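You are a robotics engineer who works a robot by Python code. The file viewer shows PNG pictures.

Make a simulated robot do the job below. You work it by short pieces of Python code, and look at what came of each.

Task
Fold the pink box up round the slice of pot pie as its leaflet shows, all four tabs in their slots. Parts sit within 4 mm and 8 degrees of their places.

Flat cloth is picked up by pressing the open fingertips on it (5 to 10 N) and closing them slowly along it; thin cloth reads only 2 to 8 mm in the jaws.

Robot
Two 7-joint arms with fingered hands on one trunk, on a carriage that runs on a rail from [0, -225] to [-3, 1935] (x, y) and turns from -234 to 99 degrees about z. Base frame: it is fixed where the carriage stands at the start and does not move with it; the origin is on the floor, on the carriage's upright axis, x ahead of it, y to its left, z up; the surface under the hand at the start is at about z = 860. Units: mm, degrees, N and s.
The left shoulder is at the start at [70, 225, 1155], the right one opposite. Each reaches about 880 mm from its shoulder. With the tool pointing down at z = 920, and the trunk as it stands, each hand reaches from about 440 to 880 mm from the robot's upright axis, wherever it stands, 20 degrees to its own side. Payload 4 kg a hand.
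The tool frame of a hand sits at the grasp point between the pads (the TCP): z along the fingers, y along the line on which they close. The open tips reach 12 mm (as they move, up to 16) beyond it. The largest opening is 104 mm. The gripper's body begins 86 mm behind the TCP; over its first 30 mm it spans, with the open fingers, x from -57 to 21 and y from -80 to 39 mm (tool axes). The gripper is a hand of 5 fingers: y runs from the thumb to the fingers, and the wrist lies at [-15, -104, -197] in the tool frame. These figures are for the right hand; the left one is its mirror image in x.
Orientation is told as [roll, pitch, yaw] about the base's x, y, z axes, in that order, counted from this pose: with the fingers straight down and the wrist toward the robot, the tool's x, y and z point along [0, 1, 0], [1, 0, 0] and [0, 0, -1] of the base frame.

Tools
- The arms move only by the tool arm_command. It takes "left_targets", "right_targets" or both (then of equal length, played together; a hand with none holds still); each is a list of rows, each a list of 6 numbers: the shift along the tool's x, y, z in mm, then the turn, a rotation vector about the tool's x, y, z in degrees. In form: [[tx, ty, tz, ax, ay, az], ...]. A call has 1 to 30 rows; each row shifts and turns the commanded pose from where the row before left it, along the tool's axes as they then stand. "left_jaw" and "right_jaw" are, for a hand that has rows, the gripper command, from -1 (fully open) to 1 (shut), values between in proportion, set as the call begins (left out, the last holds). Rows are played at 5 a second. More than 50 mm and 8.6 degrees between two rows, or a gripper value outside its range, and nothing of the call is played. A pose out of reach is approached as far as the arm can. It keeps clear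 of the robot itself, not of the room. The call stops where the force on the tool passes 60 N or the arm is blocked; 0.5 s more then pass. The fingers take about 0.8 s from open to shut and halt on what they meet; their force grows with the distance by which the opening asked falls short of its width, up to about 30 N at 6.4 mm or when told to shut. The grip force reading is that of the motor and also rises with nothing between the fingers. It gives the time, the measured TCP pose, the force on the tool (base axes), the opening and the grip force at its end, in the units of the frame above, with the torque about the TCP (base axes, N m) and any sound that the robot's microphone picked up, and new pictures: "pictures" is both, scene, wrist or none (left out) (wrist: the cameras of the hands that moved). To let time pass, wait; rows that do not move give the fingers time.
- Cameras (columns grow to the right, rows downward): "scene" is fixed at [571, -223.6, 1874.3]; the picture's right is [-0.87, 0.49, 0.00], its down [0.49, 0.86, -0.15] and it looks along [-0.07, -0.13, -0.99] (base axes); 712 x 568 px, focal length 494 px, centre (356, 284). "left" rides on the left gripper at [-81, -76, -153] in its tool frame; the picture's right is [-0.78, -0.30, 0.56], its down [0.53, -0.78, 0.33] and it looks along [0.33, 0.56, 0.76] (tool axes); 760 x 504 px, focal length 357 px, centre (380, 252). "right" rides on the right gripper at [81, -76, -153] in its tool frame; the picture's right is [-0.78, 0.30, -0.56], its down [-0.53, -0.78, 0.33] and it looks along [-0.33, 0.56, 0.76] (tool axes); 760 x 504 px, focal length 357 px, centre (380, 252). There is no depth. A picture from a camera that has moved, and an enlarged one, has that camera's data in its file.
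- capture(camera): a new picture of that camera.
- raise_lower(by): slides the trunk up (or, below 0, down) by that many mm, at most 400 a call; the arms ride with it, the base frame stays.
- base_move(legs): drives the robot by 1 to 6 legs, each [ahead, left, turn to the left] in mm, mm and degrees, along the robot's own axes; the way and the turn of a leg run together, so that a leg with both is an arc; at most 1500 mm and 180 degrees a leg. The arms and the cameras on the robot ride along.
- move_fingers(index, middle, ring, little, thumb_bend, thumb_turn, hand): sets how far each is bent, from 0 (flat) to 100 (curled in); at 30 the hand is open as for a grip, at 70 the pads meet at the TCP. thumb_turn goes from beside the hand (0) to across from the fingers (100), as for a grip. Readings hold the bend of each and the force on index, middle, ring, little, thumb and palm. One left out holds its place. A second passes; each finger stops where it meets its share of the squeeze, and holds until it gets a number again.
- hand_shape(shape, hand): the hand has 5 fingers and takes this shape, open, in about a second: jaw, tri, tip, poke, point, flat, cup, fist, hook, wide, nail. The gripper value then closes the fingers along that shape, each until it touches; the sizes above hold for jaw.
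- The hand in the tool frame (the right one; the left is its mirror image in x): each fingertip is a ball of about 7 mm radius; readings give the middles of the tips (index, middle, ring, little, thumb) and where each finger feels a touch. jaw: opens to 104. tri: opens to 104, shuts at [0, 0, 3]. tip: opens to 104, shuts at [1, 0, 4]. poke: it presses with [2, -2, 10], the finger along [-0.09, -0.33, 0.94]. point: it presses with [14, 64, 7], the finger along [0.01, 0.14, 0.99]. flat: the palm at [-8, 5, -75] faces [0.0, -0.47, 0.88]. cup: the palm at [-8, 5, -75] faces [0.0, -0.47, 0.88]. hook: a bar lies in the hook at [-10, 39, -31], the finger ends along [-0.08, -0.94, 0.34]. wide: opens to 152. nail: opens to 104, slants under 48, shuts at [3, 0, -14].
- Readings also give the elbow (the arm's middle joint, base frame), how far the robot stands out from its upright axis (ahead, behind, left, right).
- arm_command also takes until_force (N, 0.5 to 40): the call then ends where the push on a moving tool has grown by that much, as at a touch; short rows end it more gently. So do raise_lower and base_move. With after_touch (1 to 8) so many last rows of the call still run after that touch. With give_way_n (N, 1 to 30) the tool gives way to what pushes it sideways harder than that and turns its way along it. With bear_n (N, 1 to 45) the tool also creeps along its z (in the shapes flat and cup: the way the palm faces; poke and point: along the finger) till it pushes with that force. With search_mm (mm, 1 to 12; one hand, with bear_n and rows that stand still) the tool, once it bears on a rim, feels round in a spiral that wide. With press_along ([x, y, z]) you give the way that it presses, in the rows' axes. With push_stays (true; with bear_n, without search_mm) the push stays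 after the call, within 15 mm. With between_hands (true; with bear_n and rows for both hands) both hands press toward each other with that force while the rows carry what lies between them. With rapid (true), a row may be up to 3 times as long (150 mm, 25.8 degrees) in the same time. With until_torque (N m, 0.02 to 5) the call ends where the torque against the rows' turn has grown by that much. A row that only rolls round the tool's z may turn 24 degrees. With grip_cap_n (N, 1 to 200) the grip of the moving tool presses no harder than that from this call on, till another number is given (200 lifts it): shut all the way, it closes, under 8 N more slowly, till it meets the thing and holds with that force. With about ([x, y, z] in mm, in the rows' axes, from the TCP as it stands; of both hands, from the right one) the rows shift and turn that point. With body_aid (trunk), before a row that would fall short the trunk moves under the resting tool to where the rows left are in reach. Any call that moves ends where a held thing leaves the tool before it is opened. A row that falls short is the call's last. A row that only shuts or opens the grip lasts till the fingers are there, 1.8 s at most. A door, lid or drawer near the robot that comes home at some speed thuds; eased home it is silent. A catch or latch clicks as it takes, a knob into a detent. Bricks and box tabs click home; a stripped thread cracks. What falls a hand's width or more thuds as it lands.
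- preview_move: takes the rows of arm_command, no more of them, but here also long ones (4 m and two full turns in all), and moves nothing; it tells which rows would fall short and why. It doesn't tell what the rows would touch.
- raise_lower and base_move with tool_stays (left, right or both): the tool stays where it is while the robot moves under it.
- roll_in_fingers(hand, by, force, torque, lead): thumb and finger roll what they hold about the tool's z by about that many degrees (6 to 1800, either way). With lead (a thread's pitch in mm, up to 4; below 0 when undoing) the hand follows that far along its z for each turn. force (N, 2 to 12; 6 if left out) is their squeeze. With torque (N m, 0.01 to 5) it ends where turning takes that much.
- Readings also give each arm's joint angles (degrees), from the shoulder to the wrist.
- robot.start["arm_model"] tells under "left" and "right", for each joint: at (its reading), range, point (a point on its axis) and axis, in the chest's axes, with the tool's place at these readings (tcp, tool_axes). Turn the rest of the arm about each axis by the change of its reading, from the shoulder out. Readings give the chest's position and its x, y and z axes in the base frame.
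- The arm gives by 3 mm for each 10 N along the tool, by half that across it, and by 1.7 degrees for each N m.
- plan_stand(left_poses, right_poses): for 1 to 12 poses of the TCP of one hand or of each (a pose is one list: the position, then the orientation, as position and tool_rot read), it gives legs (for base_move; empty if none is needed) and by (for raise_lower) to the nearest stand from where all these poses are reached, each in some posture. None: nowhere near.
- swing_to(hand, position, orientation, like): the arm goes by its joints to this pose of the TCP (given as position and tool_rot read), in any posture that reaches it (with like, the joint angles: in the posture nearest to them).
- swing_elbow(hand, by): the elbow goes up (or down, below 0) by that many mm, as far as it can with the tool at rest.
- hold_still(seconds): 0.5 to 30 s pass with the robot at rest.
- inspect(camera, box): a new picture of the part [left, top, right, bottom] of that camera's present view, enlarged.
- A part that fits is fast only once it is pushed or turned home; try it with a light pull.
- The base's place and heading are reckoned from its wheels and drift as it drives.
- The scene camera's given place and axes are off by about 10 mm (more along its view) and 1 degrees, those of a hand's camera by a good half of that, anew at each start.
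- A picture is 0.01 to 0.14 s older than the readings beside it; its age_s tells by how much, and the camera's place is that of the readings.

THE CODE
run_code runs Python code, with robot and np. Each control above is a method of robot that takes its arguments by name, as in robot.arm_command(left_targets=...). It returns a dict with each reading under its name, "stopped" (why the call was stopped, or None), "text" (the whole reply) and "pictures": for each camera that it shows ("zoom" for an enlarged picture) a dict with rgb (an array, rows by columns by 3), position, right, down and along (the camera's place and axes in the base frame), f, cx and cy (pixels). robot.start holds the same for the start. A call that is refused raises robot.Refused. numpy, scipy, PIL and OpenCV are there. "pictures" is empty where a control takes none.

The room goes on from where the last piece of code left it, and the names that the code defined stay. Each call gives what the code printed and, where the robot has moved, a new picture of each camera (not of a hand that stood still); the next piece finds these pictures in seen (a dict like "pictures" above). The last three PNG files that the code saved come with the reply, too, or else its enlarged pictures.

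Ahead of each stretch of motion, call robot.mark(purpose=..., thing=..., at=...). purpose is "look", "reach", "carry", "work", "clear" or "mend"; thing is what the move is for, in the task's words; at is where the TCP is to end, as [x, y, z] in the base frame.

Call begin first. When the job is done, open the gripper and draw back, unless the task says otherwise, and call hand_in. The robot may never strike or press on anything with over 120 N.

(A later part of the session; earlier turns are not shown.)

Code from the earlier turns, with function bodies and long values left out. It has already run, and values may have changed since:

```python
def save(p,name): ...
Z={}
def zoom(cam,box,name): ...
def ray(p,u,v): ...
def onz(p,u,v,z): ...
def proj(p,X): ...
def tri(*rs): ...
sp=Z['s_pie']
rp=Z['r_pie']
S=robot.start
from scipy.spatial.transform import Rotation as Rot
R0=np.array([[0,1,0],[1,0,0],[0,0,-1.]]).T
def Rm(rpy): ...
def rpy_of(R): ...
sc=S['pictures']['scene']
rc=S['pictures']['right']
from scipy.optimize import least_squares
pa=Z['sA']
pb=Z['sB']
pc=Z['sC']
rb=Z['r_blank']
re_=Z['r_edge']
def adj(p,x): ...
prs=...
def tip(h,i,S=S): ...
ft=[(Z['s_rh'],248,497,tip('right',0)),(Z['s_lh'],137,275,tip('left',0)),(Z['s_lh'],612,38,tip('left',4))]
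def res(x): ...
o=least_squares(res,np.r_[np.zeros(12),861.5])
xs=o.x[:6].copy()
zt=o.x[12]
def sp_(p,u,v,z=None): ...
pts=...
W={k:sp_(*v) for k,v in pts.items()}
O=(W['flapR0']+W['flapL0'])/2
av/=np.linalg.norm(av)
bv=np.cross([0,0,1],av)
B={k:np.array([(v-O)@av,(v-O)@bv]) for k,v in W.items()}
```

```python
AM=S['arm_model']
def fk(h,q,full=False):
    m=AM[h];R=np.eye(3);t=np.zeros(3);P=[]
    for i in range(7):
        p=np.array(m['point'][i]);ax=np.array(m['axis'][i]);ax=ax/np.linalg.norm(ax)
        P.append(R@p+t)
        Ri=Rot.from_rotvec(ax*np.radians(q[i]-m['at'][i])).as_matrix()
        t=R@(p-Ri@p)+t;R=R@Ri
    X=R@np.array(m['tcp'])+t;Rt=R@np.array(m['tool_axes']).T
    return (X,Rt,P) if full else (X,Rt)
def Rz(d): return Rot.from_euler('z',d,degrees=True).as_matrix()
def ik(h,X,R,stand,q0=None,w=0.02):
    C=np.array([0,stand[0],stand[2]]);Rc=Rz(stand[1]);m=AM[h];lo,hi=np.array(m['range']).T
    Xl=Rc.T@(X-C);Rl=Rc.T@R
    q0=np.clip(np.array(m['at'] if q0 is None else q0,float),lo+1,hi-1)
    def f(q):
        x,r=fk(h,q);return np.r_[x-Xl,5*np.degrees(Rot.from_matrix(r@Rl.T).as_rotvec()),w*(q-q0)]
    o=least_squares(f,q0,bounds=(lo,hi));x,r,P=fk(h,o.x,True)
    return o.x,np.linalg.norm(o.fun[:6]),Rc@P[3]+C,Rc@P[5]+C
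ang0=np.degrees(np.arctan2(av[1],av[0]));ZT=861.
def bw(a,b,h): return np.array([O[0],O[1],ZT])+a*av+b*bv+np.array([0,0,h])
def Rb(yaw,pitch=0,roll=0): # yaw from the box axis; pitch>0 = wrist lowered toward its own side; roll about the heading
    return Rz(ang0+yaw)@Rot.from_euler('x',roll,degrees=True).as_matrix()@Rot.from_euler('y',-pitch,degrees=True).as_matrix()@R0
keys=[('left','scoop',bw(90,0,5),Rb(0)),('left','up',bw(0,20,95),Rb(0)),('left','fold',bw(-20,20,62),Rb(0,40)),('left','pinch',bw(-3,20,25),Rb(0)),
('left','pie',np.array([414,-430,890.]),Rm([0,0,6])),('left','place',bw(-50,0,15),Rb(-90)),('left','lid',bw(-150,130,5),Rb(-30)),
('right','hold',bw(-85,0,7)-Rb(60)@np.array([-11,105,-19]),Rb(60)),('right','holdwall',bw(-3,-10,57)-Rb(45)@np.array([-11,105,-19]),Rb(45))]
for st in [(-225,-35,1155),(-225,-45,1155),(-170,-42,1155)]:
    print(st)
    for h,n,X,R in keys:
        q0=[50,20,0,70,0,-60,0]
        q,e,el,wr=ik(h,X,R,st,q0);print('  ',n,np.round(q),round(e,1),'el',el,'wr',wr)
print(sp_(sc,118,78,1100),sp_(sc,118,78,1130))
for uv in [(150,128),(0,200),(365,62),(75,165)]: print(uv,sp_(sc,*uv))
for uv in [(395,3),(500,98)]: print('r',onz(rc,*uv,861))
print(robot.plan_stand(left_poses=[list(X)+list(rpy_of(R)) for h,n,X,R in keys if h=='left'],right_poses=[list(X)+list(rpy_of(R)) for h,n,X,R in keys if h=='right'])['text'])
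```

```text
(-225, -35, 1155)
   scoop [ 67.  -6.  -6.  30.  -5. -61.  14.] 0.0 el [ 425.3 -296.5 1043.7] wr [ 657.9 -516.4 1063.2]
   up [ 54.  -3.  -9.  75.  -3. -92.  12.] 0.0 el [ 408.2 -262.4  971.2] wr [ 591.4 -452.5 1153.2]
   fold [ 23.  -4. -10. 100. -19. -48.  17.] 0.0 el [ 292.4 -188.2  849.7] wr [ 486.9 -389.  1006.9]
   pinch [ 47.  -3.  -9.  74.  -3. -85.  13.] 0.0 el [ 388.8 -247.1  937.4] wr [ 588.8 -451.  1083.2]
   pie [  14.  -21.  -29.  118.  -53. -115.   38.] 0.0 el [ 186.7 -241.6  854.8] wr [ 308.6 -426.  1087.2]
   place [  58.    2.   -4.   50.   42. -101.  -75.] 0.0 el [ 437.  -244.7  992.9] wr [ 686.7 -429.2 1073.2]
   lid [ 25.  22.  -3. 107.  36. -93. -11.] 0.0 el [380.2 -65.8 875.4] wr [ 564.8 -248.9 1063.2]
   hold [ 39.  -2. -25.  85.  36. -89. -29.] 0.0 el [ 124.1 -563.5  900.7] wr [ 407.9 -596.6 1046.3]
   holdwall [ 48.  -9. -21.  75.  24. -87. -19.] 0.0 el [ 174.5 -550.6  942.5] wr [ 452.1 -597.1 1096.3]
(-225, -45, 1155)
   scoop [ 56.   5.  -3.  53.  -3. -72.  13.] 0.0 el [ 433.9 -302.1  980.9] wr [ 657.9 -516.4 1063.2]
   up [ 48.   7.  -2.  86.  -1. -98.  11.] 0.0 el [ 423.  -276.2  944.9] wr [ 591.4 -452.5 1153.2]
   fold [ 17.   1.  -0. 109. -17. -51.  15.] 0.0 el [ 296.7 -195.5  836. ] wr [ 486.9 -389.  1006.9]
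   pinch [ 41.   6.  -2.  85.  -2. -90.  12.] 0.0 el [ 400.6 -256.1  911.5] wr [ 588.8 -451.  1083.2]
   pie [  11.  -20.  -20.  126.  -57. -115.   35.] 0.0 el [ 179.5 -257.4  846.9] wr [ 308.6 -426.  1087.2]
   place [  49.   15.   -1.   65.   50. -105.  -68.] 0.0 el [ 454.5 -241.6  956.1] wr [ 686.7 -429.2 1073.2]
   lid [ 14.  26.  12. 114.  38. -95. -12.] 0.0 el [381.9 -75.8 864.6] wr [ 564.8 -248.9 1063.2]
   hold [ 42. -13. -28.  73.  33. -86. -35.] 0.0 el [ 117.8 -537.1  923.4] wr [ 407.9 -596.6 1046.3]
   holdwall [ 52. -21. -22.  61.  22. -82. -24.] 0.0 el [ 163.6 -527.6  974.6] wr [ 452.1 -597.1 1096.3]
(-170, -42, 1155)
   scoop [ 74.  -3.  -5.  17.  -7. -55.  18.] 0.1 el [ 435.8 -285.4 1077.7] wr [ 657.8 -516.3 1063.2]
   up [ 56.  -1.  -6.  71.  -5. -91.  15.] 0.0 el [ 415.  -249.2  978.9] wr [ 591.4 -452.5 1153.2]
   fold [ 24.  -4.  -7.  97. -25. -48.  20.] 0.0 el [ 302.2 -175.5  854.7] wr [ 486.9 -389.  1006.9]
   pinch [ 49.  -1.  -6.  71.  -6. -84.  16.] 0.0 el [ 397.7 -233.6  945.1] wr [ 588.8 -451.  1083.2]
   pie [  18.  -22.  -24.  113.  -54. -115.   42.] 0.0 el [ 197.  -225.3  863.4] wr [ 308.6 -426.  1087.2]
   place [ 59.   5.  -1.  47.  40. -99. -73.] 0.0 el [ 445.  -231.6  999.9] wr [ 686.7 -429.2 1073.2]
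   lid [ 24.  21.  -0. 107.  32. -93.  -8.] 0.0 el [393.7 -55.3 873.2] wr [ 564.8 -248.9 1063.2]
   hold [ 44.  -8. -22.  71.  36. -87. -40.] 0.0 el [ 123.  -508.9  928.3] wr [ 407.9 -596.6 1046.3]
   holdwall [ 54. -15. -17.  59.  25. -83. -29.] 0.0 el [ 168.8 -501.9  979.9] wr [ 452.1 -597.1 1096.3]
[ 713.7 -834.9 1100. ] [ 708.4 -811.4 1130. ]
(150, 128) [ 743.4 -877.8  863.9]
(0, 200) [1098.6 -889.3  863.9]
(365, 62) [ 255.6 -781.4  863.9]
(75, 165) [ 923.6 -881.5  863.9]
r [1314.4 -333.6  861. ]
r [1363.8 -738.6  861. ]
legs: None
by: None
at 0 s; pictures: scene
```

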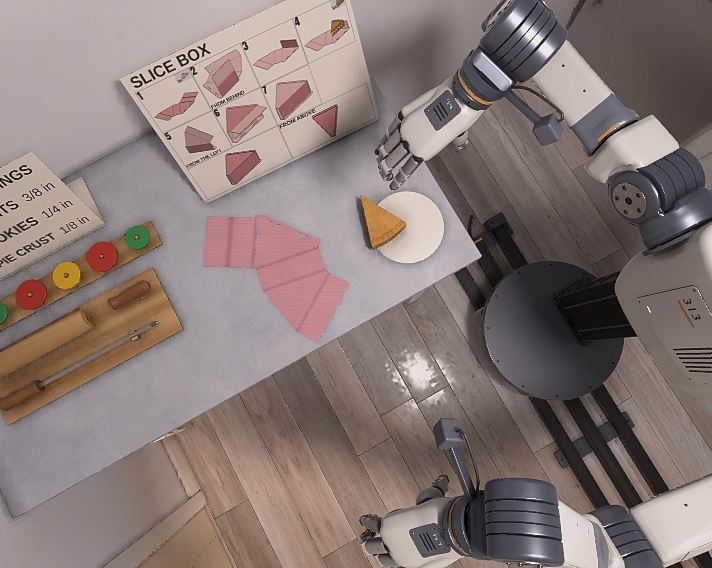

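```python
def pose(X,R): return [float(v) for v in list(X)+list(rpy_of(R))]
def ps(names):
    kw={}
    for hh in ['left','right']:
        l=[pose(X,R) for h,n,X,R in keys if h==hh and n in names]
        if l: kw[hh+'_poses']=l
    r=robot.plan_stand(**kw); print(names,r['text'].replace('\n',' | '))
for h,n,X,R in keys: ps([n])
ps(['scoop','up','fold','pinch']);ps(['scoop','up','fold','pinch','hold']);ps(['pie','place']);ps(['scoop','up','fold','pinch','hold','place','lid','holdwall'])
```

```text
['scoop'] legs: [[0.2, -150.5, 0.0], [0.0, 0.0, -90.0]] | by: 0.0
['up'] legs: [[0.2, -148.7, 0.0], [0.0, 0.0, -60.0]] | by: 0.0
['fold'] legs: [[0.2, -150.5, 0.0], [0.0, 0.0, -30.0]] | by: 0.0
['pinch'] legs: [[0.2, -148.7, 0.0], [0.0, 0.0, -60.0]] | by: 0.0
['pie'] legs: [[0.3, -225.0, 0.0]] | by: 0.0
['place'] legs: [[0.3, -225.0, 0.0], [0.0, 0.0, -60.0]] | by: 0.0
['lid'] legs: [[0.1, -73.7, 0.0], [0.0, 0.0, -30.0]] | by: 0.0
['hold'] legs: [] | by: 0.0
['holdwall'] legs: [] | by: 0.0
['scoop', 'up', 'fold', 'pinch'] legs: [[0.3, -225.0, 0.0], [0.0, 0.0, -60.0]] | by: 0.0
['scoop', 'up', 'fold', 'pinch', 'hold'] legs: [[0.3, -225.0, 0.0], [0.0, 0.0, -60.0]] | by: -100.0
['pie', 'place'] legs: [[0.3, -225.0, 0.0], [0.0, 0.0, -60.0]] | by: 0.0
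['scoop', 'up', 'fold', 'pinch', 'hold', 'place', 'lid', 'holdwall'] legs: None | by: None
at 0 s; pictures: scene
```

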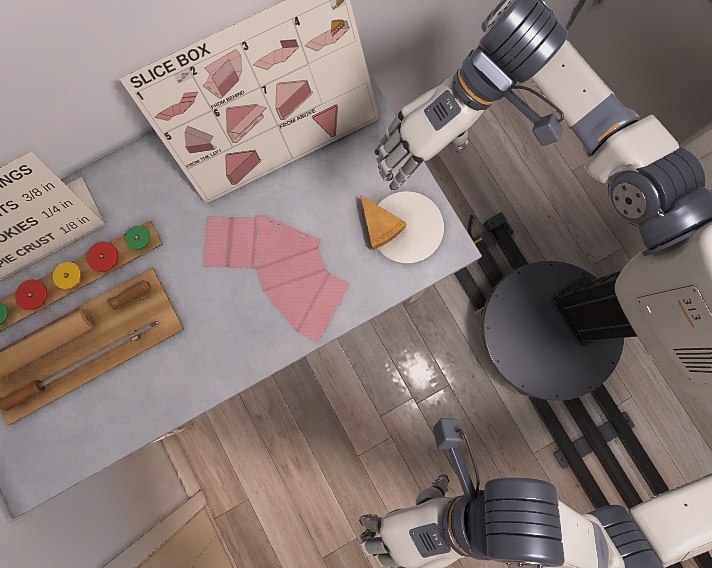

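```python
from scipy.spatial.transform import Slerp
from scipy.interpolate import PchipInterpolator
L=dict(S)
def upd(r):
    global L
    L={**L,**{k:v for k,v in r.items() if k!='pictures'}}; return r
def cur(h): return np.array(L[h+'_position'],float),Rm(L[h+'_tool_rot'])
def rows_of(h,poses,start=None):
    P,R=cur(h) if start is None else start; out=[]
    for X,Q in poses:
        out.append([float(v) for v in np.r_[R.T@(X-P),np.degrees(Rot.from_matrix(R.T@Q).as_rotvec())]]);P,R=X,Q
    return out
def path(h,wps,n=None,v=35,w=6.5,ease=True,start=None):
    wps=[cur(h) if start is None else start]+list(wps)
    c=[0]
    for (a,A),(b,Bm) in zip(wps[:-1],wps[1:]):
        c.append(c[-1]+max(np.linalg.norm(b-a)/v,np.degrees(Rot.from_matrix(A.T@Bm).magnitude())/w,1e-3))
    c=np.array(c)
    if n is None: n=int(np.ceil(c[-1]))+(1 if ease else 0)
    wt=np.ones(n)
    if ease and n>=3: wt[0]=wt[-1]=0.5
    s=np.minimum(np.cumsum(wt)/wt.sum()*c[-1],c[-1])
    Xs=np.array([x for x,_ in wps]); f=PchipInterpolator(c,Xs) if len(wps)>2 else (lambda t:Xs[0]+(Xs[1]-Xs[0])*t/c[-1])
    sl=Slerp(c,Rot.from_matrix([r for _,r in wps]))
    return [(np.array(f(t)),sl(t).as_matrix()) for t in s]
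def tob(X): d=np.array(X)-bw(0,0,0); return np.array([d@av,d@bv,d[2]])
def tips(h): P,R=cur(h); return np.array([P+R@np.array(t) for t in L[h+'_fingertips']])
def show(r=None,hs=('left','right')):
    if r is not None: print('stopped:',r.get('stopped'),'t',r.get('time_s'),{k:v for k,v in r.items() if k not in S and k!='pictures'})
    for h in hs:
        print(h,'pos',L[h+'_position'],'box',tob(L[h+'_position']),'rot',L[h+'_tool_rot'],'F',L[h+'_contact_force'],'T',L[h+'_ft_torque'],'w',L[h+'_grip_width'],'g',L[h+'_grip_force'],'ff',L[h+'_finger forces'])
        print('    elbow',L[h+'_elbow'],'q',L[h+'_joint angles'],'chest z',L['chest position'][2]); print('    tips(box)',np.round([tob(t) for t in tips(h)],1).tolist())
def go(left=None,right=None,prev=False,**kw):
    if left is not None: kw['left_targets']=rows_of('left',left)
    if right is not None: kw['right_targets']=rows_of('right',right)
    if prev:
        r=robot.preview_move(**{k:v for k,v in kw.items() if k.endswith('_targets')}); print(r['text']); return r
    r=upd(robot.arm_command(**kw)); show(r,[h for h,x in (('left',left),('right',right)) if x is not None]); return r
HD=-47.
def unride(X,R): return Rz(-HD)@(X-np.array([0,-225,0])),Rz(-HD)@R
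lw=unride(bw(40,40,230),Rb(0)); print(lw[0],rpy_of(lw[1]))
rw=(np.array([370,-440,1090.]),Rb(40))
pl=path('left',[lw],n=10);pr=path('right',[rw],n=10)
r=go(pl,pr,prev=True); print({k:v for k,v in r.items() if k!='pictures'})
```

```text
[ 707.4  321.2 1091. ] [ 0.   0.  15.7]
every row is in reach
left fingertips at the last pose, as now bent (base frame): [[765.0, 332.0, 1088.0], [762.0, 349.0, 1087.0], [758.0, 366.0, 1091.0], [751.0, 379.0, 1110.0], [651.0, 306.0, 1089.0]]
right fingertips at the last pose, as now bent (base frame): [[426.0, -426.0, 1087.0], [429.0, -443.0, 1086.0], [432.0, -459.0, 1090.0], [432.0, -475.0, 1109.0], [311.0, -449.0, 1088.0]]
{'stopped': None, 'text': 'every row is in reach\nleft fingertips at the last pose, as now bent (base frame): [[765.0, 332.0, 1088.0], [762.0, 349.0, 1087.0], [758.0, 366.0, 1091.0], [751.0, 379.0, 1110.0], [651.0, 306.0, 1089.0]]\nright fingertips at the last pose, as now bent (base frame): [[426.0, -426.0, 1087.0], [429.0, -443.0, 1086.0], [432.0, -459.0, 1090.0], [432.0, -475.0, 1109.0], [311.0, -449.0, 1088.0]]', 'every row is in reach': '', 'left fingertips at the last pose, as now bent (base frame)': [[765.0, 332.0, 1088.0], [762.0, 349.0, 1087.0], [758.0, 366.0, 1091.0], [751.0, 379.0, 1110.0], [651.0, 306.0, 1089.0]], 'right fingertips at the last pose, as now bent (base frame)': [[426.0, -426.0, 1087.0], [429.0, -443.0, 1086.0], [432.0, -459.0, 1090.0], [432.0, -475.0, 1109.0], [311.0, -449.0, 1088.0]]}
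at 0 s; pictures: scene
```

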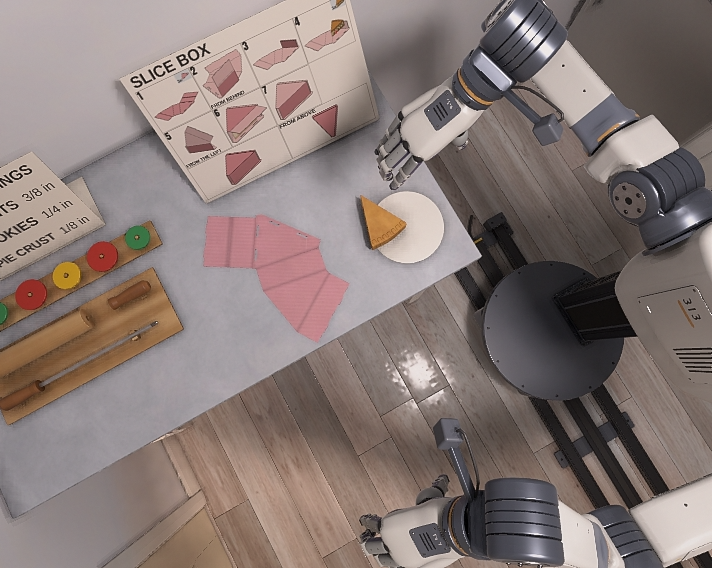

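```python
lw=unride(bw(-50,80,215),Rb(0)); print(lw[0])
robot.mark(purpose='reach',thing='pink box',at=[float(v) for v in bw(-50,80,215)])
pl=path('left',[lw],n=11);pr=path('right',[rw],n=11)
r=go(pl,pr)
r=upd(robot.base_move(legs=[[0,0,HD],[225*np.sin(np.radians(-HD)),-225*np.cos(np.radians(-HD)),0]],tool_stays='right')); show(r); print(r['text'])
```

```text
[ 609.9  335.4 1076. ]
stopped: None t 2.8 {"left joints allow a turn about the tool's z of": [120.0, -120.0], "right joints allow a turn about the tool's z of": [170.0, -180.0]}
left pos [609.9, 337.6, 1076.6] box [-499.2  719.7  215.6] rot [0.0, -0.1, 15.6] F [-0.4, 0.1, 0.2] T [0.0, -0.01, -0.02] w 103.8 g 0.1 ff [0.1, 0.0, 0.0, 0.0, 0.0, 0.0]
    elbow [279.6, 489.3, 1117.2] q [76.3, 53.6, -49.8, 98.2, 55.2, -96.0, 46.4] chest z 1155.4
    tips(box) [[-455.4, 757.8, 212.2], [-466.2, 769.9, 212.1], [-478.0, 782.6, 215.4], [-491.8, 790.6, 235.6], [-539.1, 676.1, 213.1]]
right pos [369.4, -439.3, 1089.5] box [-301.   -69.1  228.5] rot [0.1, -0.1, 8.7] F [0.3, 0.1, 1.0] T [0.0, 0.02, 0.02] w 103.7 g 0.0 ff [0.0, 0.1, 0.0, 0.0, 0.0, 0.0]
    elbow [79.6, -548.1, 1042.1] q [-3.3, 67.9, 49.7, 124.7, 85.3, -103.8, 12.0] chest z 1155.4
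    tips(box) [[-260.3, -27.5, 225.6], [-249.2, -39.7, 224.6], [-237.3, -52.6, 229.0], [-229.6, -65.9, 248.1], [-346.3, -106.8, 226.9]]
stopped: None t 9.1 {'cut short': 'leg 1'}
left pos [680.8, -156.3, 1077.2] box [-181.9  334.5  216.2] rot [0.1, 0.0, -26.2] F [-1.1, 0.2, -0.3] T [0.03, 0.02, 0.0] w 103.8 g 0.0 ff [0.0, 0.1, 0.0, 0.0, 0.0, 0.0]
    elbow [534.9, 174.9, 1118.6] q [76.3, 53.6, -49.8, 98.2, 55.1, -96.1, 46.5] chest z 1155.4
    tips(box) [[-123.9, 333.8, 212.7], [-123.9, 350.1, 212.6], [-124.2, 367.3, 215.9], [-129.2, 382.5, 236.2], [-240.8, 328.7, 213.8]]
right pos [365.3, -443.1, 1090.2] box [-302.5  -74.5  229.2] rot [0.0, 0.2, 8.0] F [-0.4, 0.1, 0.1] T [0.01, 0.01, 0.02] w 103.7 g 0.1 ff [0.0, 0.0, 0.1, 0.0, 0.0, 0.0]
    elbow [-53.6, -496.0, 1347.1] q [-46.9, 146.2, 52.8, 97.9, 125.1, -40.8, -2.1] chest z 1155.4
    tips(box) [[-261.3, -33.4, 226.0], [-250.4, -45.8, 225.0], [-238.7, -58.8, 229.4], [-231.1, -72.1, 248.6], [-348.3, -111.7, 227.9]]
time_s: 9.1
left_position: [680.8, -156.3, 1077.2]
left_tool_rot: [0.1, 0.0, -26.2]
left_contact_force: [-1.1, 0.2, -0.3]
left_ft_torque: [0.03, 0.02, 0.0]
left_grip_width: 103.8
left_grip_force: 0.0
left_shape: jaw
left_bend: [30.0, 30.0, 30.0, 30.0, 30.0, 97.0]
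left_finger forces: [0.0, 0.1, 0.0, 0.0, 0.0, 0.0]
left_fingertips: [[-5.9, 57.7, 3.5], [10.3, 59.2, 3.6], [27.5, 60.4, 0.3], [43.1, 56.8, -19.9], [-0.6, -59.1, 2.4]]
left_joint angles: [76.3, 53.6, -49.8, 98.2, 55.1, -96.1, 46.5]
left_elbow: [534.9, 174.9, 1118.6]
right_position: [365.3, -443.1, 1090.2]
right_tool_rot: [0.0, 0.2, 8.0]
right_contact_force: [-0.4, 0.1, 0.1]
right_ft_torque: [0.01, 0.01, 0.02]
right_grip_width: 103.7
right_grip_force: 0.1
right_shape: jaw
right_bend: [30.0, 30.0, 30.0, 30.0, 30.0, 97.0]
right_finger forces: [0.0, 0.0, 0.1, 0.0, 0.0, 0.0]
right_fingertips: [[5.7, 57.9, 3.0], [-10.8, 58.5, 4.0], [-28.3, 59.3, -0.4], [-43.4, 56.7, -19.6], [0.2, -59.0, 1.5]]
right_joint angles: [-46.9, 146.2, 52.8, 97.9, 125.1, -40.8, -2.1]
right_elbow: [-53.6, -496.0, 1347.1]
trunk travel left (down, up): [-650.0, 290.0]
robot x, y, heading: [2.7, -0.4, -42.0]
stands out: [683.0, 1535.0, 1687.0, 481.0]
chest position: [0.2, 0.0, 1155.4]
chest axes: [[0.7445, -0.6676, 0.0], [0.6676, 0.7445, -0.0002], [0.0001, 0.0001, 1.0]]
cut short: leg 1
at 9 s; pictures: scene, right, left
```

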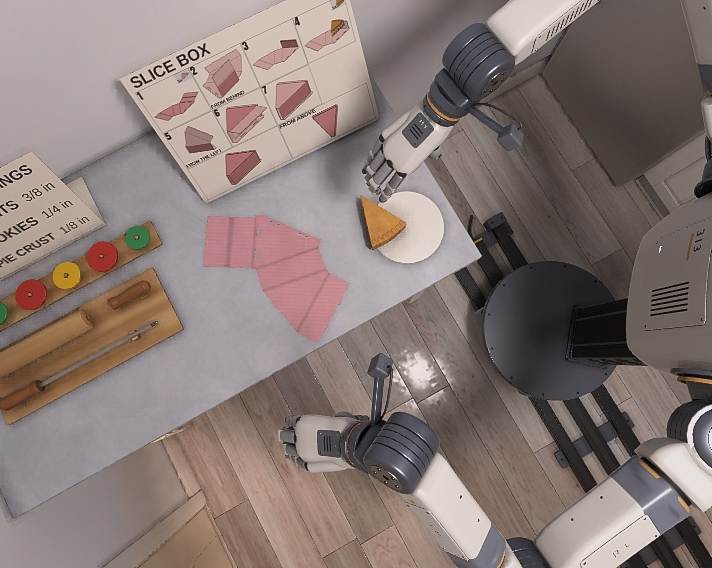

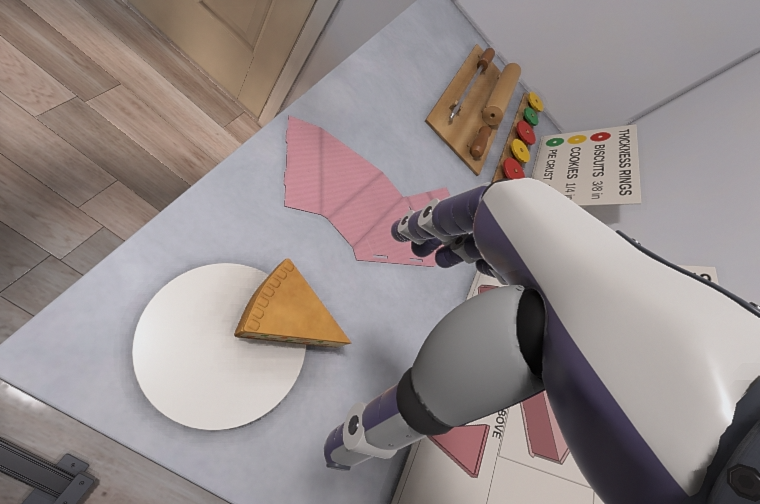

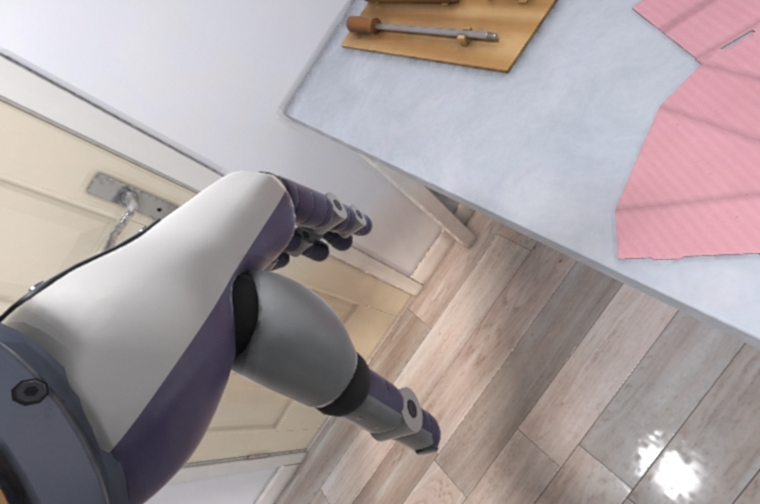

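```python
def ik2(h,X,R,stand,ez,q0=None):
    C=np.array([0,stand[0],stand[2]]);Rc=Rz(stand[1]);m=AM[h];lo,hi=np.array(m['range']).T
    Xl=Rc.T@(X-C);Rl=Rc.T@R
    q0=np.array([50,30,-30 if h=='left' else -40,80,40,-70,0] if q0 is None else q0,float)
    def f(q):
        x,r,P=fk(h,q,True);return np.r_[x-Xl,5*np.degrees(Rot.from_matrix(r@Rl.T).as_rotvec()),0.1*(P[3][2]+stand[2]-ez),0.005*(q-q0)]
    o=least_squares(f,q0,bounds=(lo,hi));x,r,P=fk(h,o.x,True)
    return o.x,np.linalg.norm(o.fun[:6]),Rc@P[3]+C,Rc@P[5]+C
Xr=bw(-215,-130,175);Rr=Rb(55)
for ez in [980,1040,1100]:
    print(ik2('right',Xr,Rr,(-225,-42,1155),ez))
    print('  hold',ik2('right',keys[7][2],keys[7][3],(-225,-42,1155),ez))
qr=ik2('right',Xr,Rr,(-225,-42,1155),1060)[0]
qa=np.array(L['right_joint angles'])
for t in np.linspace(0,1,9):
    x,r,P=fk('right',qa+(qr-qa)*t,True);C=np.array([0,0,1155]);print(Rz(-42)@x+C,Rz(-42)@P[3]+C)
```

```text
(array([  56.1,   -0.6,  -29. ,  100.3,   50. , -108.1,   -6.1]), np.float64(0.0007394655842188499), array([ 127.5, -624.4,  980.1]), array([ 321.5, -591.7, 1233.3]))
  hold (array([ 57.2,   7.5, -58.9,  77.1,  61.1, -68.4, -16. ]), np.float64(0.00026326878284409466), array([  99.5, -654. ,  980. ]), array([ 407.9, -596.6, 1046.3]))
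(array([ 67.5,  13.9, -47. , 100.3,  67.1, -91.4,   4.2]), np.float64(0.000187535477898508), array([  89.2, -699. , 1040. ]), array([ 321.5, -591.7, 1233.3]))
  hold (array([ 69.3,  12.2, -77.9,  77.1,  74.8, -55.9, -10.2]), np.float64(0.00048627095924265885), array([ 101.2, -689.9, 1039.9]), array([ 407.9, -596.6, 1046.3]))
(array([ 78.5,  21.4, -62. , 100.3,  77.5, -78.4,   8.3]), np.float64(0.0001956526617725038), array([  65.9, -732.2, 1100. ]), array([ 321.5, -591.7, 1233.3]))
  hold (array([ 80.9,  12.9, -95.5,  77.1,  87.7, -44. ,  -7.8]), np.float64(0.0008872300128202092), array([ 110.1, -702.6, 1099.9]), array([ 407.9, -596.6, 1046.3]))
[ 363.4 -444.  1089.6] [ -52.1 -492.7 1345.3]
[ 253.7 -589.3 1133.9] [-167.3 -491.5 1340.3]
[ 138.  -668.3 1128.4] [-259.2 -483.  1288.8]
[  71.1 -691.3 1073.4] [-307.5 -478.5 1204.3]
[  81.1 -672.3 1002.7] [-301.3 -484.1 1110.4]
[ 157.4 -619.5  956.4] [-242.3 -498.1 1033.9]
[ 262.4 -536.1  954.8] [-144.1 -511.8  996. ]
[ 354.9 -428.5  989.7] [ -28.6 -512.5 1006.4]
[ 411.2 -311.  1036. ] [  80.4 -487.9 1060. ]
at 9 s; pictures: none, as the robot has not moved
```

```python
Xr=bw(-215,-130,225)
qr=ik2('right',Xr,Rr,(-225,-42,1155),1080)[0];print(qr)
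tgt=Xr+np.array([0,225,0])
robot.mark(purpose='reach',thing='pink box',at=[float(v) for v in Xr])
try:
    r=upd(robot.swing_to(hand='right',position=[float(v) for v in tgt],orientation=[float(v) for v in rpy_of(Rr)],like=[float(v) for v in qr])); show(r)
except robot.Refused as e: print('refused',e)
```

```text
[ 74.7  13.3 -46.7  97.6  72.2 -93.5   6.1]
stopped: None t 14.7 {}
left pos [680.5, -156.3, 1077.5] box [-182.2  334.4  216.5] rot [0.1, 0.0, -26.2] F [1.0, 0.4, 0.2] T [0.0, -0.02, 0.0] w 103.8 g 0.1 ff [0.0, 0.1, 0.0, 0.1, 0.0, 0.0]
    elbow [537.0, 177.7, 1117.4] q [76.3, 53.6, -49.9, 98.3, 55.2, -96.0, 46.5] chest z 1156.1
    tips(box) [[-124.2, 333.6, 213.0], [-124.2, 349.9, 212.9], [-124.5, 367.1, 216.2], [-129.5, 382.3, 236.5], [-241.0, 328.5, 214.1]]
right pos [411.8, -311.1, 1086.3] box [-331.3   62.5  225.3] rot [-0.2, -0.2, 23.5] F [0.0, -0.9, -0.6] T [0.01, 0.01, 0.0] w 103.7 g 0.0 ff [0.0, 0.0, 0.0, 0.1, 0.1, 0.1]
    elbow [81.9, -502.9, 1115.4] q [80.8, 18.4, -55.7, 98.0, 78.5, -85.4, 8.4] chest z 1156.1
    tips(box) [[-302.6, 113.1, 222.5], [-288.8, 104.1, 221.5], [-274.0, 94.6, 226.0], [-263.3, 83.8, 245.2], [-365.5, 14.4, 223.6]]
at 15 s; pictures: scene, right
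```

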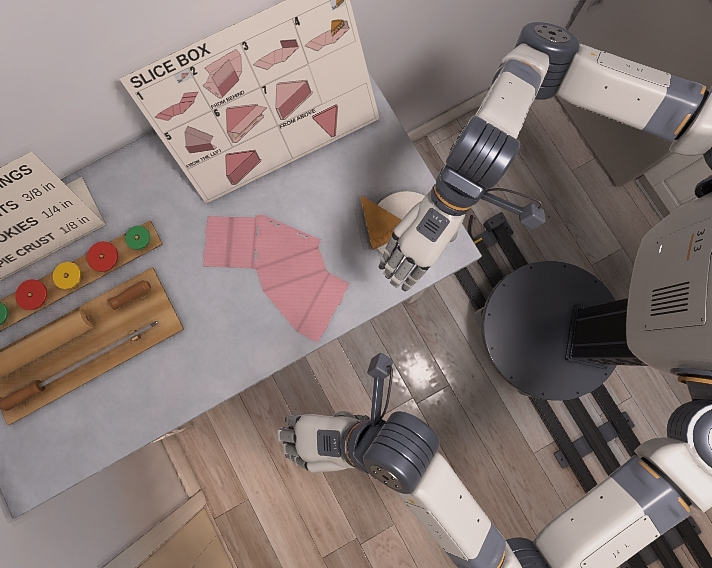

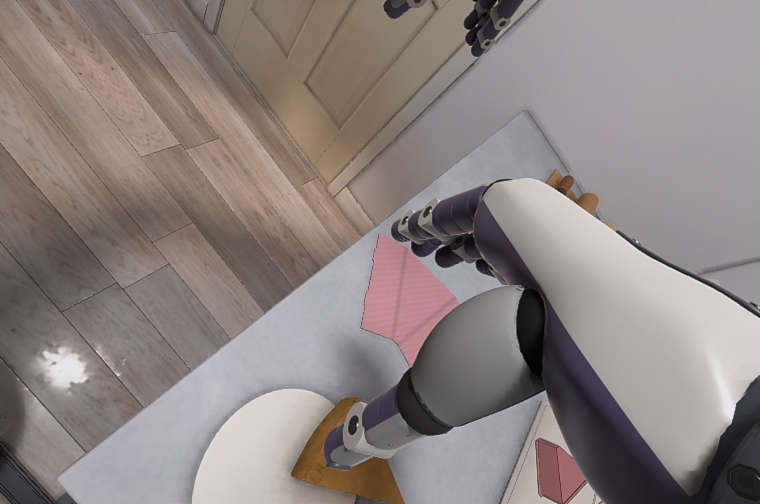

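```python
hd=42.
r=upd(robot.base_move(legs=[[220*np.sin(np.radians(hd)),-220*np.cos(np.radians(hd)),0]])); show(r); print(r['robot x, y, heading'],r['chest position'])
r=upd(robot.hand_shape(shape='nail',hand='left')); print(r['left_fingertips'],r['left_bend'],r['left_grip_width'])
r=upd(robot.hand_shape(shape='flat',hand='right')); print(r['right_fingertips'],r['right_bend'],r['right_grip_width'])
```

```text
stopped: None t 17.0 {}
left pos [681.0, -365.8, 1078.4] box [-72.9 155.6 217.4] rot [0.0, 0.0, -25.7] F [0.3, -1.0, -0.2] T [0.02, -0.01, 0.04] w 103.8 g 0.1 ff [0.1, 0.0, 0.0, 0.0, 0.0, 0.0]
    elbow [534.0, -32.5, 1114.9] q [76.3, 53.6, -49.9, 98.3, 55.1, -96.0, 46.5] chest z 1157.4
    tips(box) [[-14.9, 155.4, 213.9], [-15.0, 171.7, 213.8], [-15.5, 188.9, 217.1], [-20.6, 204.1, 237.3], [-131.7, 149.3, 215.0]]
right pos [413.9, -521.4, 1087.6] box [-220.3 -116.1  226.6] rot [-0.2, -0.3, 24.0] F [-0.3, -0.1, -0.4] T [0.01, 0.01, 0.03] w 103.7 g 0.1 ff [0.0, 0.1, 0.0, 0.0, 0.0, 0.0]
    elbow [85.8, -717.3, 1116.9] q [80.7, 18.4, -55.7, 98.0, 78.5, -85.3, 8.4] chest z 1157.4
    tips(box) [[-192.0, -65.2, 223.9], [-178.1, -74.1, 222.9], [-163.3, -83.5, 227.4], [-152.4, -94.2, 246.6], [-254.0, -164.5, 224.8]]
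[3.2, -215.7, -41.1] [0.4, -215.4, 1157.4]
[[-0.6, 58.7, 2.7], [8.8, -2.6, -46.2], [25.3, -6.8, -51.8], [37.6, -8.9, -56.8], [-0.6, -59.1, 2.4]] [31.0, 92.0, 93.0, 93.0, 30.0, 97.0] 103.2
[[11.5, 92.5, -19.7], [-10.9, 102.2, -14.9], [-32.2, 90.2, -16.4], [-53.6, 70.4, -30.2], [46.6, 52.8, -44.5]] [2.0, 3.0, 6.0, 8.0, 34.0, 18.0] 0.0
at 19 s; pictures: scene, right, left
```

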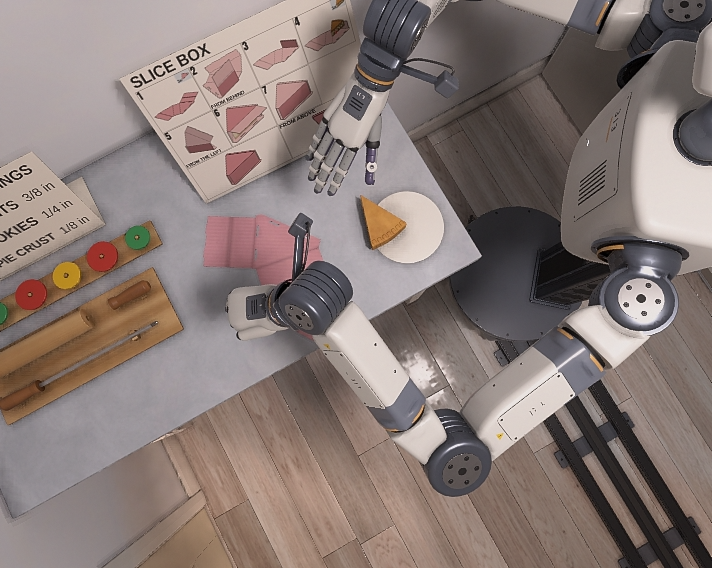

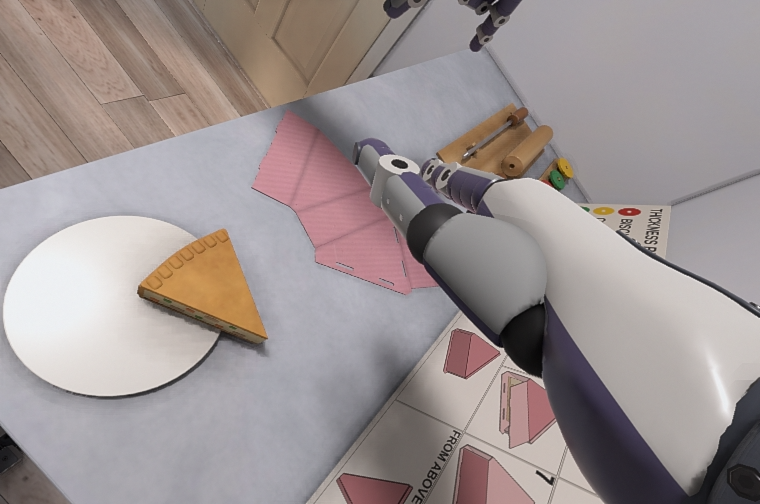

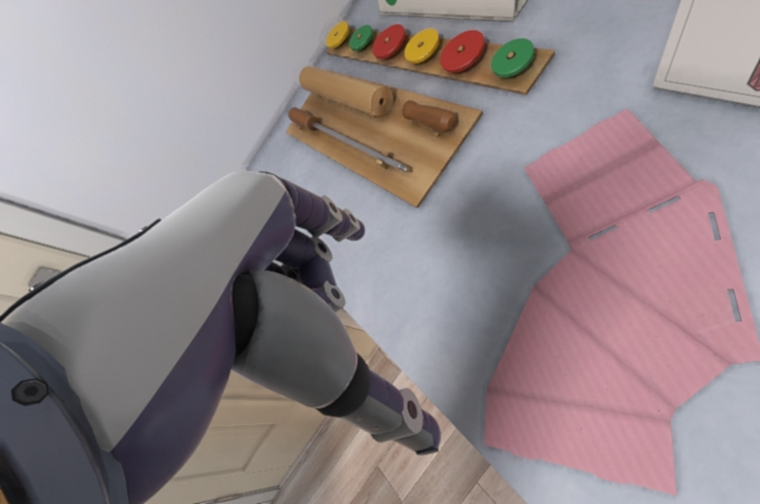

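```python
zoom('left',[500,95,760,267],'L1'); zoom('left',[470,250,760,504],'L2'); zoom('right',[240,170,440,303],'R1')
```

```text
at 19 s; pictures: L1.png, L2.png, R1.png
```

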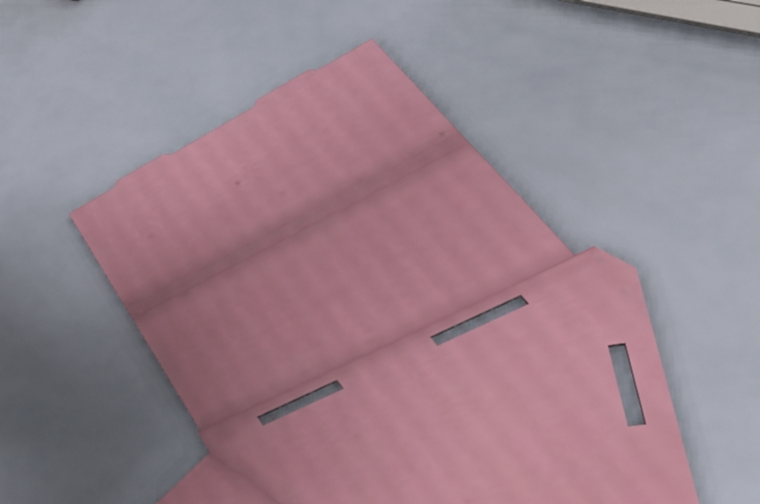

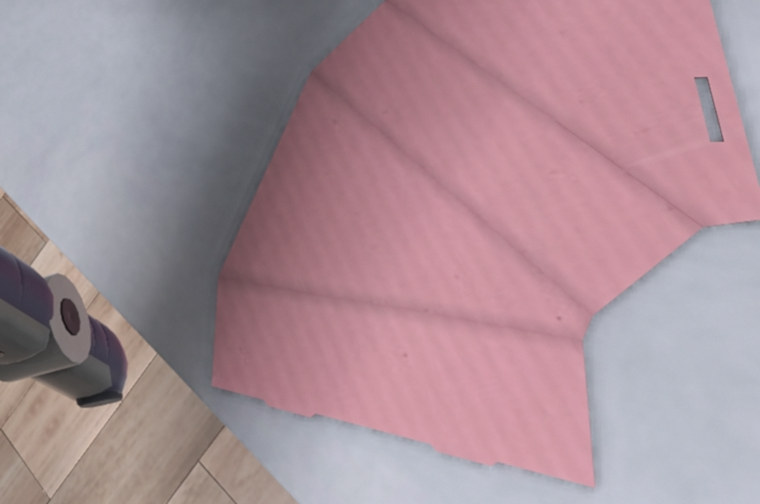

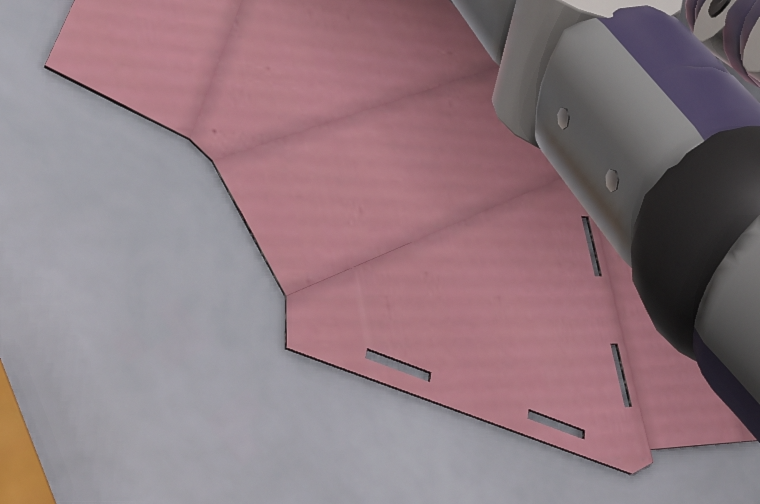

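```python
zoom('right',[110,220,310,353],'Rpie'); zoom('right',[465,365,595,451],'R6'); zoom('scene',[290,100,410,196],'s_rh2')
```

```text
at 19 s; pictures: Rpie.png, R6.png, s_rh2.png
```

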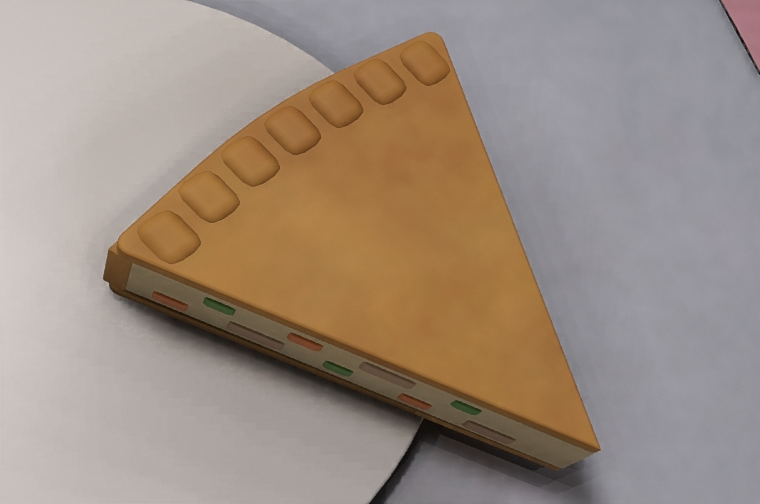

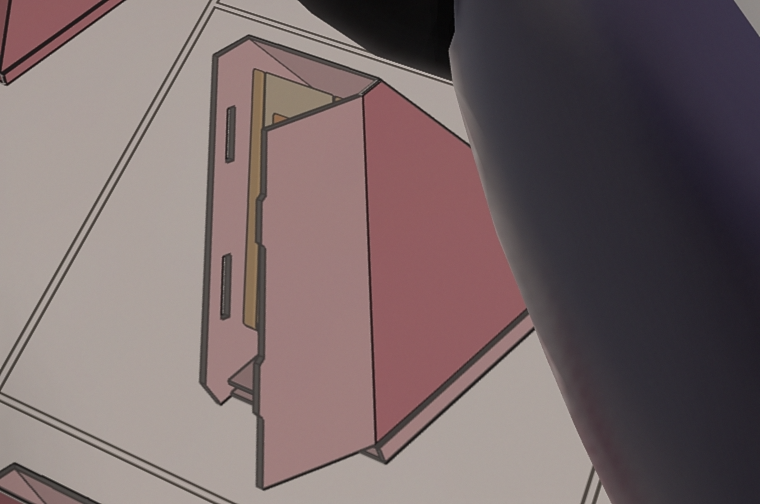

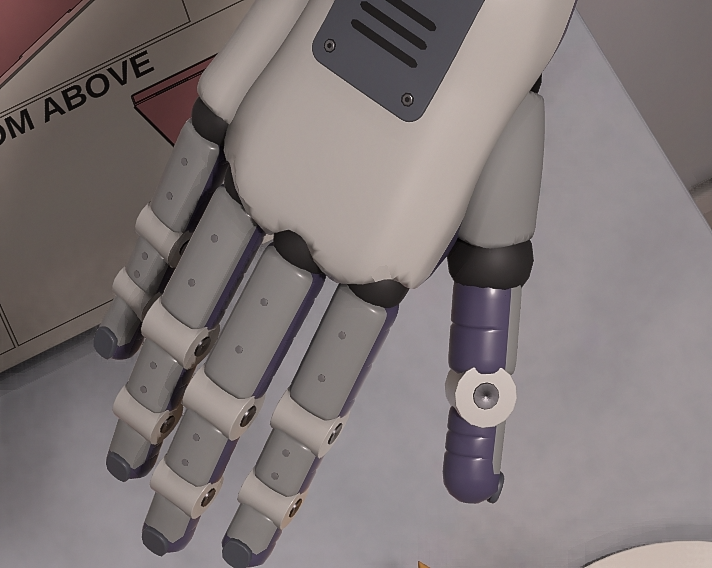

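```python
L1,L2,R1,Rp=Z['L1'],Z['L2'],Z['R1'],Z['Rpie']
obs=[('endR',L1,373,39),('endL',L1,70,215),('hingeR',L1,596,246),('baseC',L1,638,269),('flapR0',L1,573,256),('sideB',L1,210,455),
('lidB',L2,313,70),('cwB',L2,220,277),('cwEB',L2,213,385),('cwEF',L2,595,486),('cwF',L2,584,341),('tipL',L2,703,227),
('cwEF',R1,45,66),('cwF',R1,190,138),('lidF',R1,212,159),('tipL',R1,286,295),('tipR',R1,286,348),('baseC',R1,634,473),('hingeR',R1,652,463),('flapR0',R1,651,449)]
def res(x):
    r=[];c,s=np.cos(np.radians(x[2])),np.sin(np.radians(x[2]))
    for k,p,u,v in obs:
        a,b=B[k]*x[4];X=np.array([x[0]+c*a-s*b,x[1]+s*a+c*b,x[3]])
        q=adj(p,x[5:11] if p is not R1 else x[11:17])
        r+=list((onz(q,u,v,x[3])-X)[:2]/0.6)
    r+=list(x[5:8]/0.35)+list(x[8:11]/3.5)+list(x[11:14]/0.35)+list(x[14:17]/3.5)+[(x[3]-862)/4,(x[4]-1)/0.015]
    return r
o=least_squares(res,np.r_[O[0],O[1],ang0,862,1,np.zeros(12)]); print(np.round(o.x,2).tolist(),np.round(np.std(o.fun),2))
xfit=o.x.copy()
for k,p,u,v in obs: print(k,tob(onz(p,u,v,862))[:2],B[k])
# leaflet step 6
n=np.array([-0.364,-0.931]);H=49
P3=[(-138,5.2,0,250,37),(-140.7,-12,0,215,54),(-12.9,-62.9,0,202,383),(-0.4,-59.8,0,221,403),(-112.7,-14.7,0,231,107),(-89.5,-23.9,0,230,161),(-52.4,-38.3,0,227,255),(-29.5,-47.4,0,225,318),
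(-138,5.2,H,380,81),(-138,-5.2,H,363,94),(-8.6,-55.7,H,376,445),(-138+49*n[0],-5.2+49*n[1],H,265,128),(-8.6+49*n[0],-55.7+49*n[1],H,258,488),(0,-54.6,H,385,462)]
A=[]
for a,b,h,u,v in P3:
    X=np.array([a/100,b/100,h/100,1]);A+= [np.r_[X,0*X,-u/300*X],np.r_[0*X,X,-v/300*X]]
Pm=np.linalg.svd(np.array(A))[2][-1].reshape(3,4)
def pj(a,b,h): y=Pm@np.array([a/100,b/100,h/100,1]);return y[:2]/y[2]*300
print([np.round(pj(*p[:3])-p[3:],1).tolist() for p in P3])
for uv in [(255,69),(244,323),(310,88)]:
    print(least_squares(lambda x:pj(x[0],x[1],0)-uv,[-50,0]).x)
```

```text
[667.63, -541.02, -31.22, 862.83, 1.01, 0.48, -0.08, -0.02, -2.56, 1.07, 1.13, 0.03, -0.08, -0.06, 2.56, -1.07, -1.77] 0.79
endR [115.1 -59.3] [102.4 -54.7]
endL [114.1  51.6] [102.8  54.7]
hingeR [ 11.  -64.3] [ -0.4 -59.8]
baseC [ -0.8 -67.7] [-12.9 -62.9]
flapR0 [ 11.2 -58.5] [ -0.1 -54.6]
sideB [ 1.5 53.2] [-8.6 55.7]
lidB [-15.6  98.5] [-26.  101.5]
cwB [-92.5 181.2] [-101.1  183.3]
cwEB [-135.9  202.6] [-145.3  205.1]
cwEF [-196.9   77.1] [-206.1   80.4]
cwF [-153.7   55.8] [-162.1   58.5]
tipL [-128.3    1.9] [-138.     5.2]
cwEF [-203.6   79.6] [-206.1   80.4]
cwF [-159.6   58.6] [-162.1   58.5]
lidF [-153.    51.6] [-156.    51.3]
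tipL [-134.4    4.5] [-138.     5.2]
tipR [-137.4  -13.6] [-140.7  -12. ]
baseC [ -5.7 -64.7] [-12.9 -62.9]
hingeR [  4.  -61.6] [ -0.4 -59.8]
flapR0 [  5.1 -56.3] [ -0.1 -54.6]
[[0.4, -0.5], [1.9, 0.5], [1.6, -1.6], [-1.2, 1.3], [-0.5, -0.7], [-1.2, 0.5], [-0.6, 0.4], [-0.6, 0.0], [1.1, -0.3], [-0.7, 1.0], [-0.9, -1.2], [-1.6, -0.5], [1.5, 0.6], [0.6, 0.5]]
[-121.5    1.6]
[-21.9 -40.8]
[-94.9  21.2]
at 19 s; pictures: none, as the robot has not moved
```

```python
def setbox(x,y,ang):
    global O,av,bv,ang0
    O=np.array([x,y,862.]);ang0=ang;av=np.array([np.cos(np.radians(ang)),np.sin(np.radians(ang)),0]);bv=np.cross([0,0,1],av)
setbox(667.6,-541.0,-31.2)
robot.mark(purpose='reach',thing='back flap of the pink box',at=[float(v) for v in bw(85,0,5)])
r=upd(robot.base_move(legs=[[0,0,-8]])); show(r); print(r['robot x, y, heading'],r['chest position'])
MT=np.array([-10.9,102.2,-14.9])
def holdpose(a,b,h,yaw=60,pitch=0): R=Rb(yaw,pitch); return bw(a,b,h)-R@MT,R
pl=path('left',[(bw(60,5,70),Rb(0,-6))],n=9);pr=path('right',[holdpose(-100,-15,60)],n=9)
go(pl,pr,prev=True)
st=(L['chest position'][1],L['robot x, y, heading'][2],L['chest position'][2])
print(ik2('left',bw(88,0,3),Rb(0,-6),st,1080));print(ik2('right',*holdpose(-95,-5,9),st,1080))
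```

```text
stopped: None t 20.0 {}
left pos [655.3, -456.0, 1077.9] box [-54.6  66.3 216.9] rot [-0.1, 0.0, -33.6] F [0.6, 0.0, -0.4] T [0.0, -0.01, 0.0] w 103.9 g 0.0 ff [0.1, 0.0, 0.1, 0.0, 0.0, 0.0]
    elbow [554.3, -109.4, 1118.4] q [76.3, 53.6, -49.9, 98.3, 55.1, -96.0, 46.5] chest z 1155.3
    tips(box) [[2.9, 64.5, 214.6], [-58.1, 75.7, 264.1], [-60.9, 91.9, 271.9], [-60.7, 102.3, 278.1], [-114.7, 69.3, 215.2]]
right pos [370.0, -575.4, 1086.1] box [-236.7 -183.6  225.1] rot [-0.2, -0.2, 16.2] F [0.1, 0.8, -0.1] T [-0.02, 0.0, 0.01] w 0.0 g 0.0 ff [0.0, 0.0, 0.0, 0.0, 0.0, 0.0]
    elbow [20.2, -721.7, 1117.8] q [80.7, 18.4, -55.7, 98.0, 78.5, -85.3, 8.4] chest z 1155.3
    tips(box) [[-182.8, -107.1, 246.4], [-157.4, -112.5, 244.9], [-146.9, -132.4, 248.7], [-146.2, -166.8, 258.8], [-228.2, -115.7, 272.0]]
[1.0, -213.5, -49.0] [1.3, -213.8, 1155.3]
every row is in reach
left fingertips at the last pose, as now bent (base frame): [[771.0, -598.0, 922.0], [727.0, -561.0, 978.0], [733.0, -546.0, 986.0], [739.0, -537.0, 993.0], [670.0, -537.0, 935.0]]
right fingertips at the last pose, as now bent (base frame): [[554.0, -487.0, 927.0], [576.0, -500.0, 925.0], [579.0, -523.0, 930.0], [569.0, -555.0, 940.0], [508.0, -480.0, 953.0]]
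(array([ 74.6,  27.7, -69.1,  44.7,  53. , -63.8,  36.5]), np.float64(0.0005774940532012903), array([ 519.7, -252.7, 1079.9]), array([ 679.4, -530.7, 1071. ]))
(array([ 77.1,   3.8, -88.5,  68.2,  88.1, -50. , -17.2]), np.float64(0.0009312379134015128), array([  92.2, -666.5, 1079.9]), array([ 404.6, -599.2, 1052.4]))
at 20 s; pictures: scene, right, left
```

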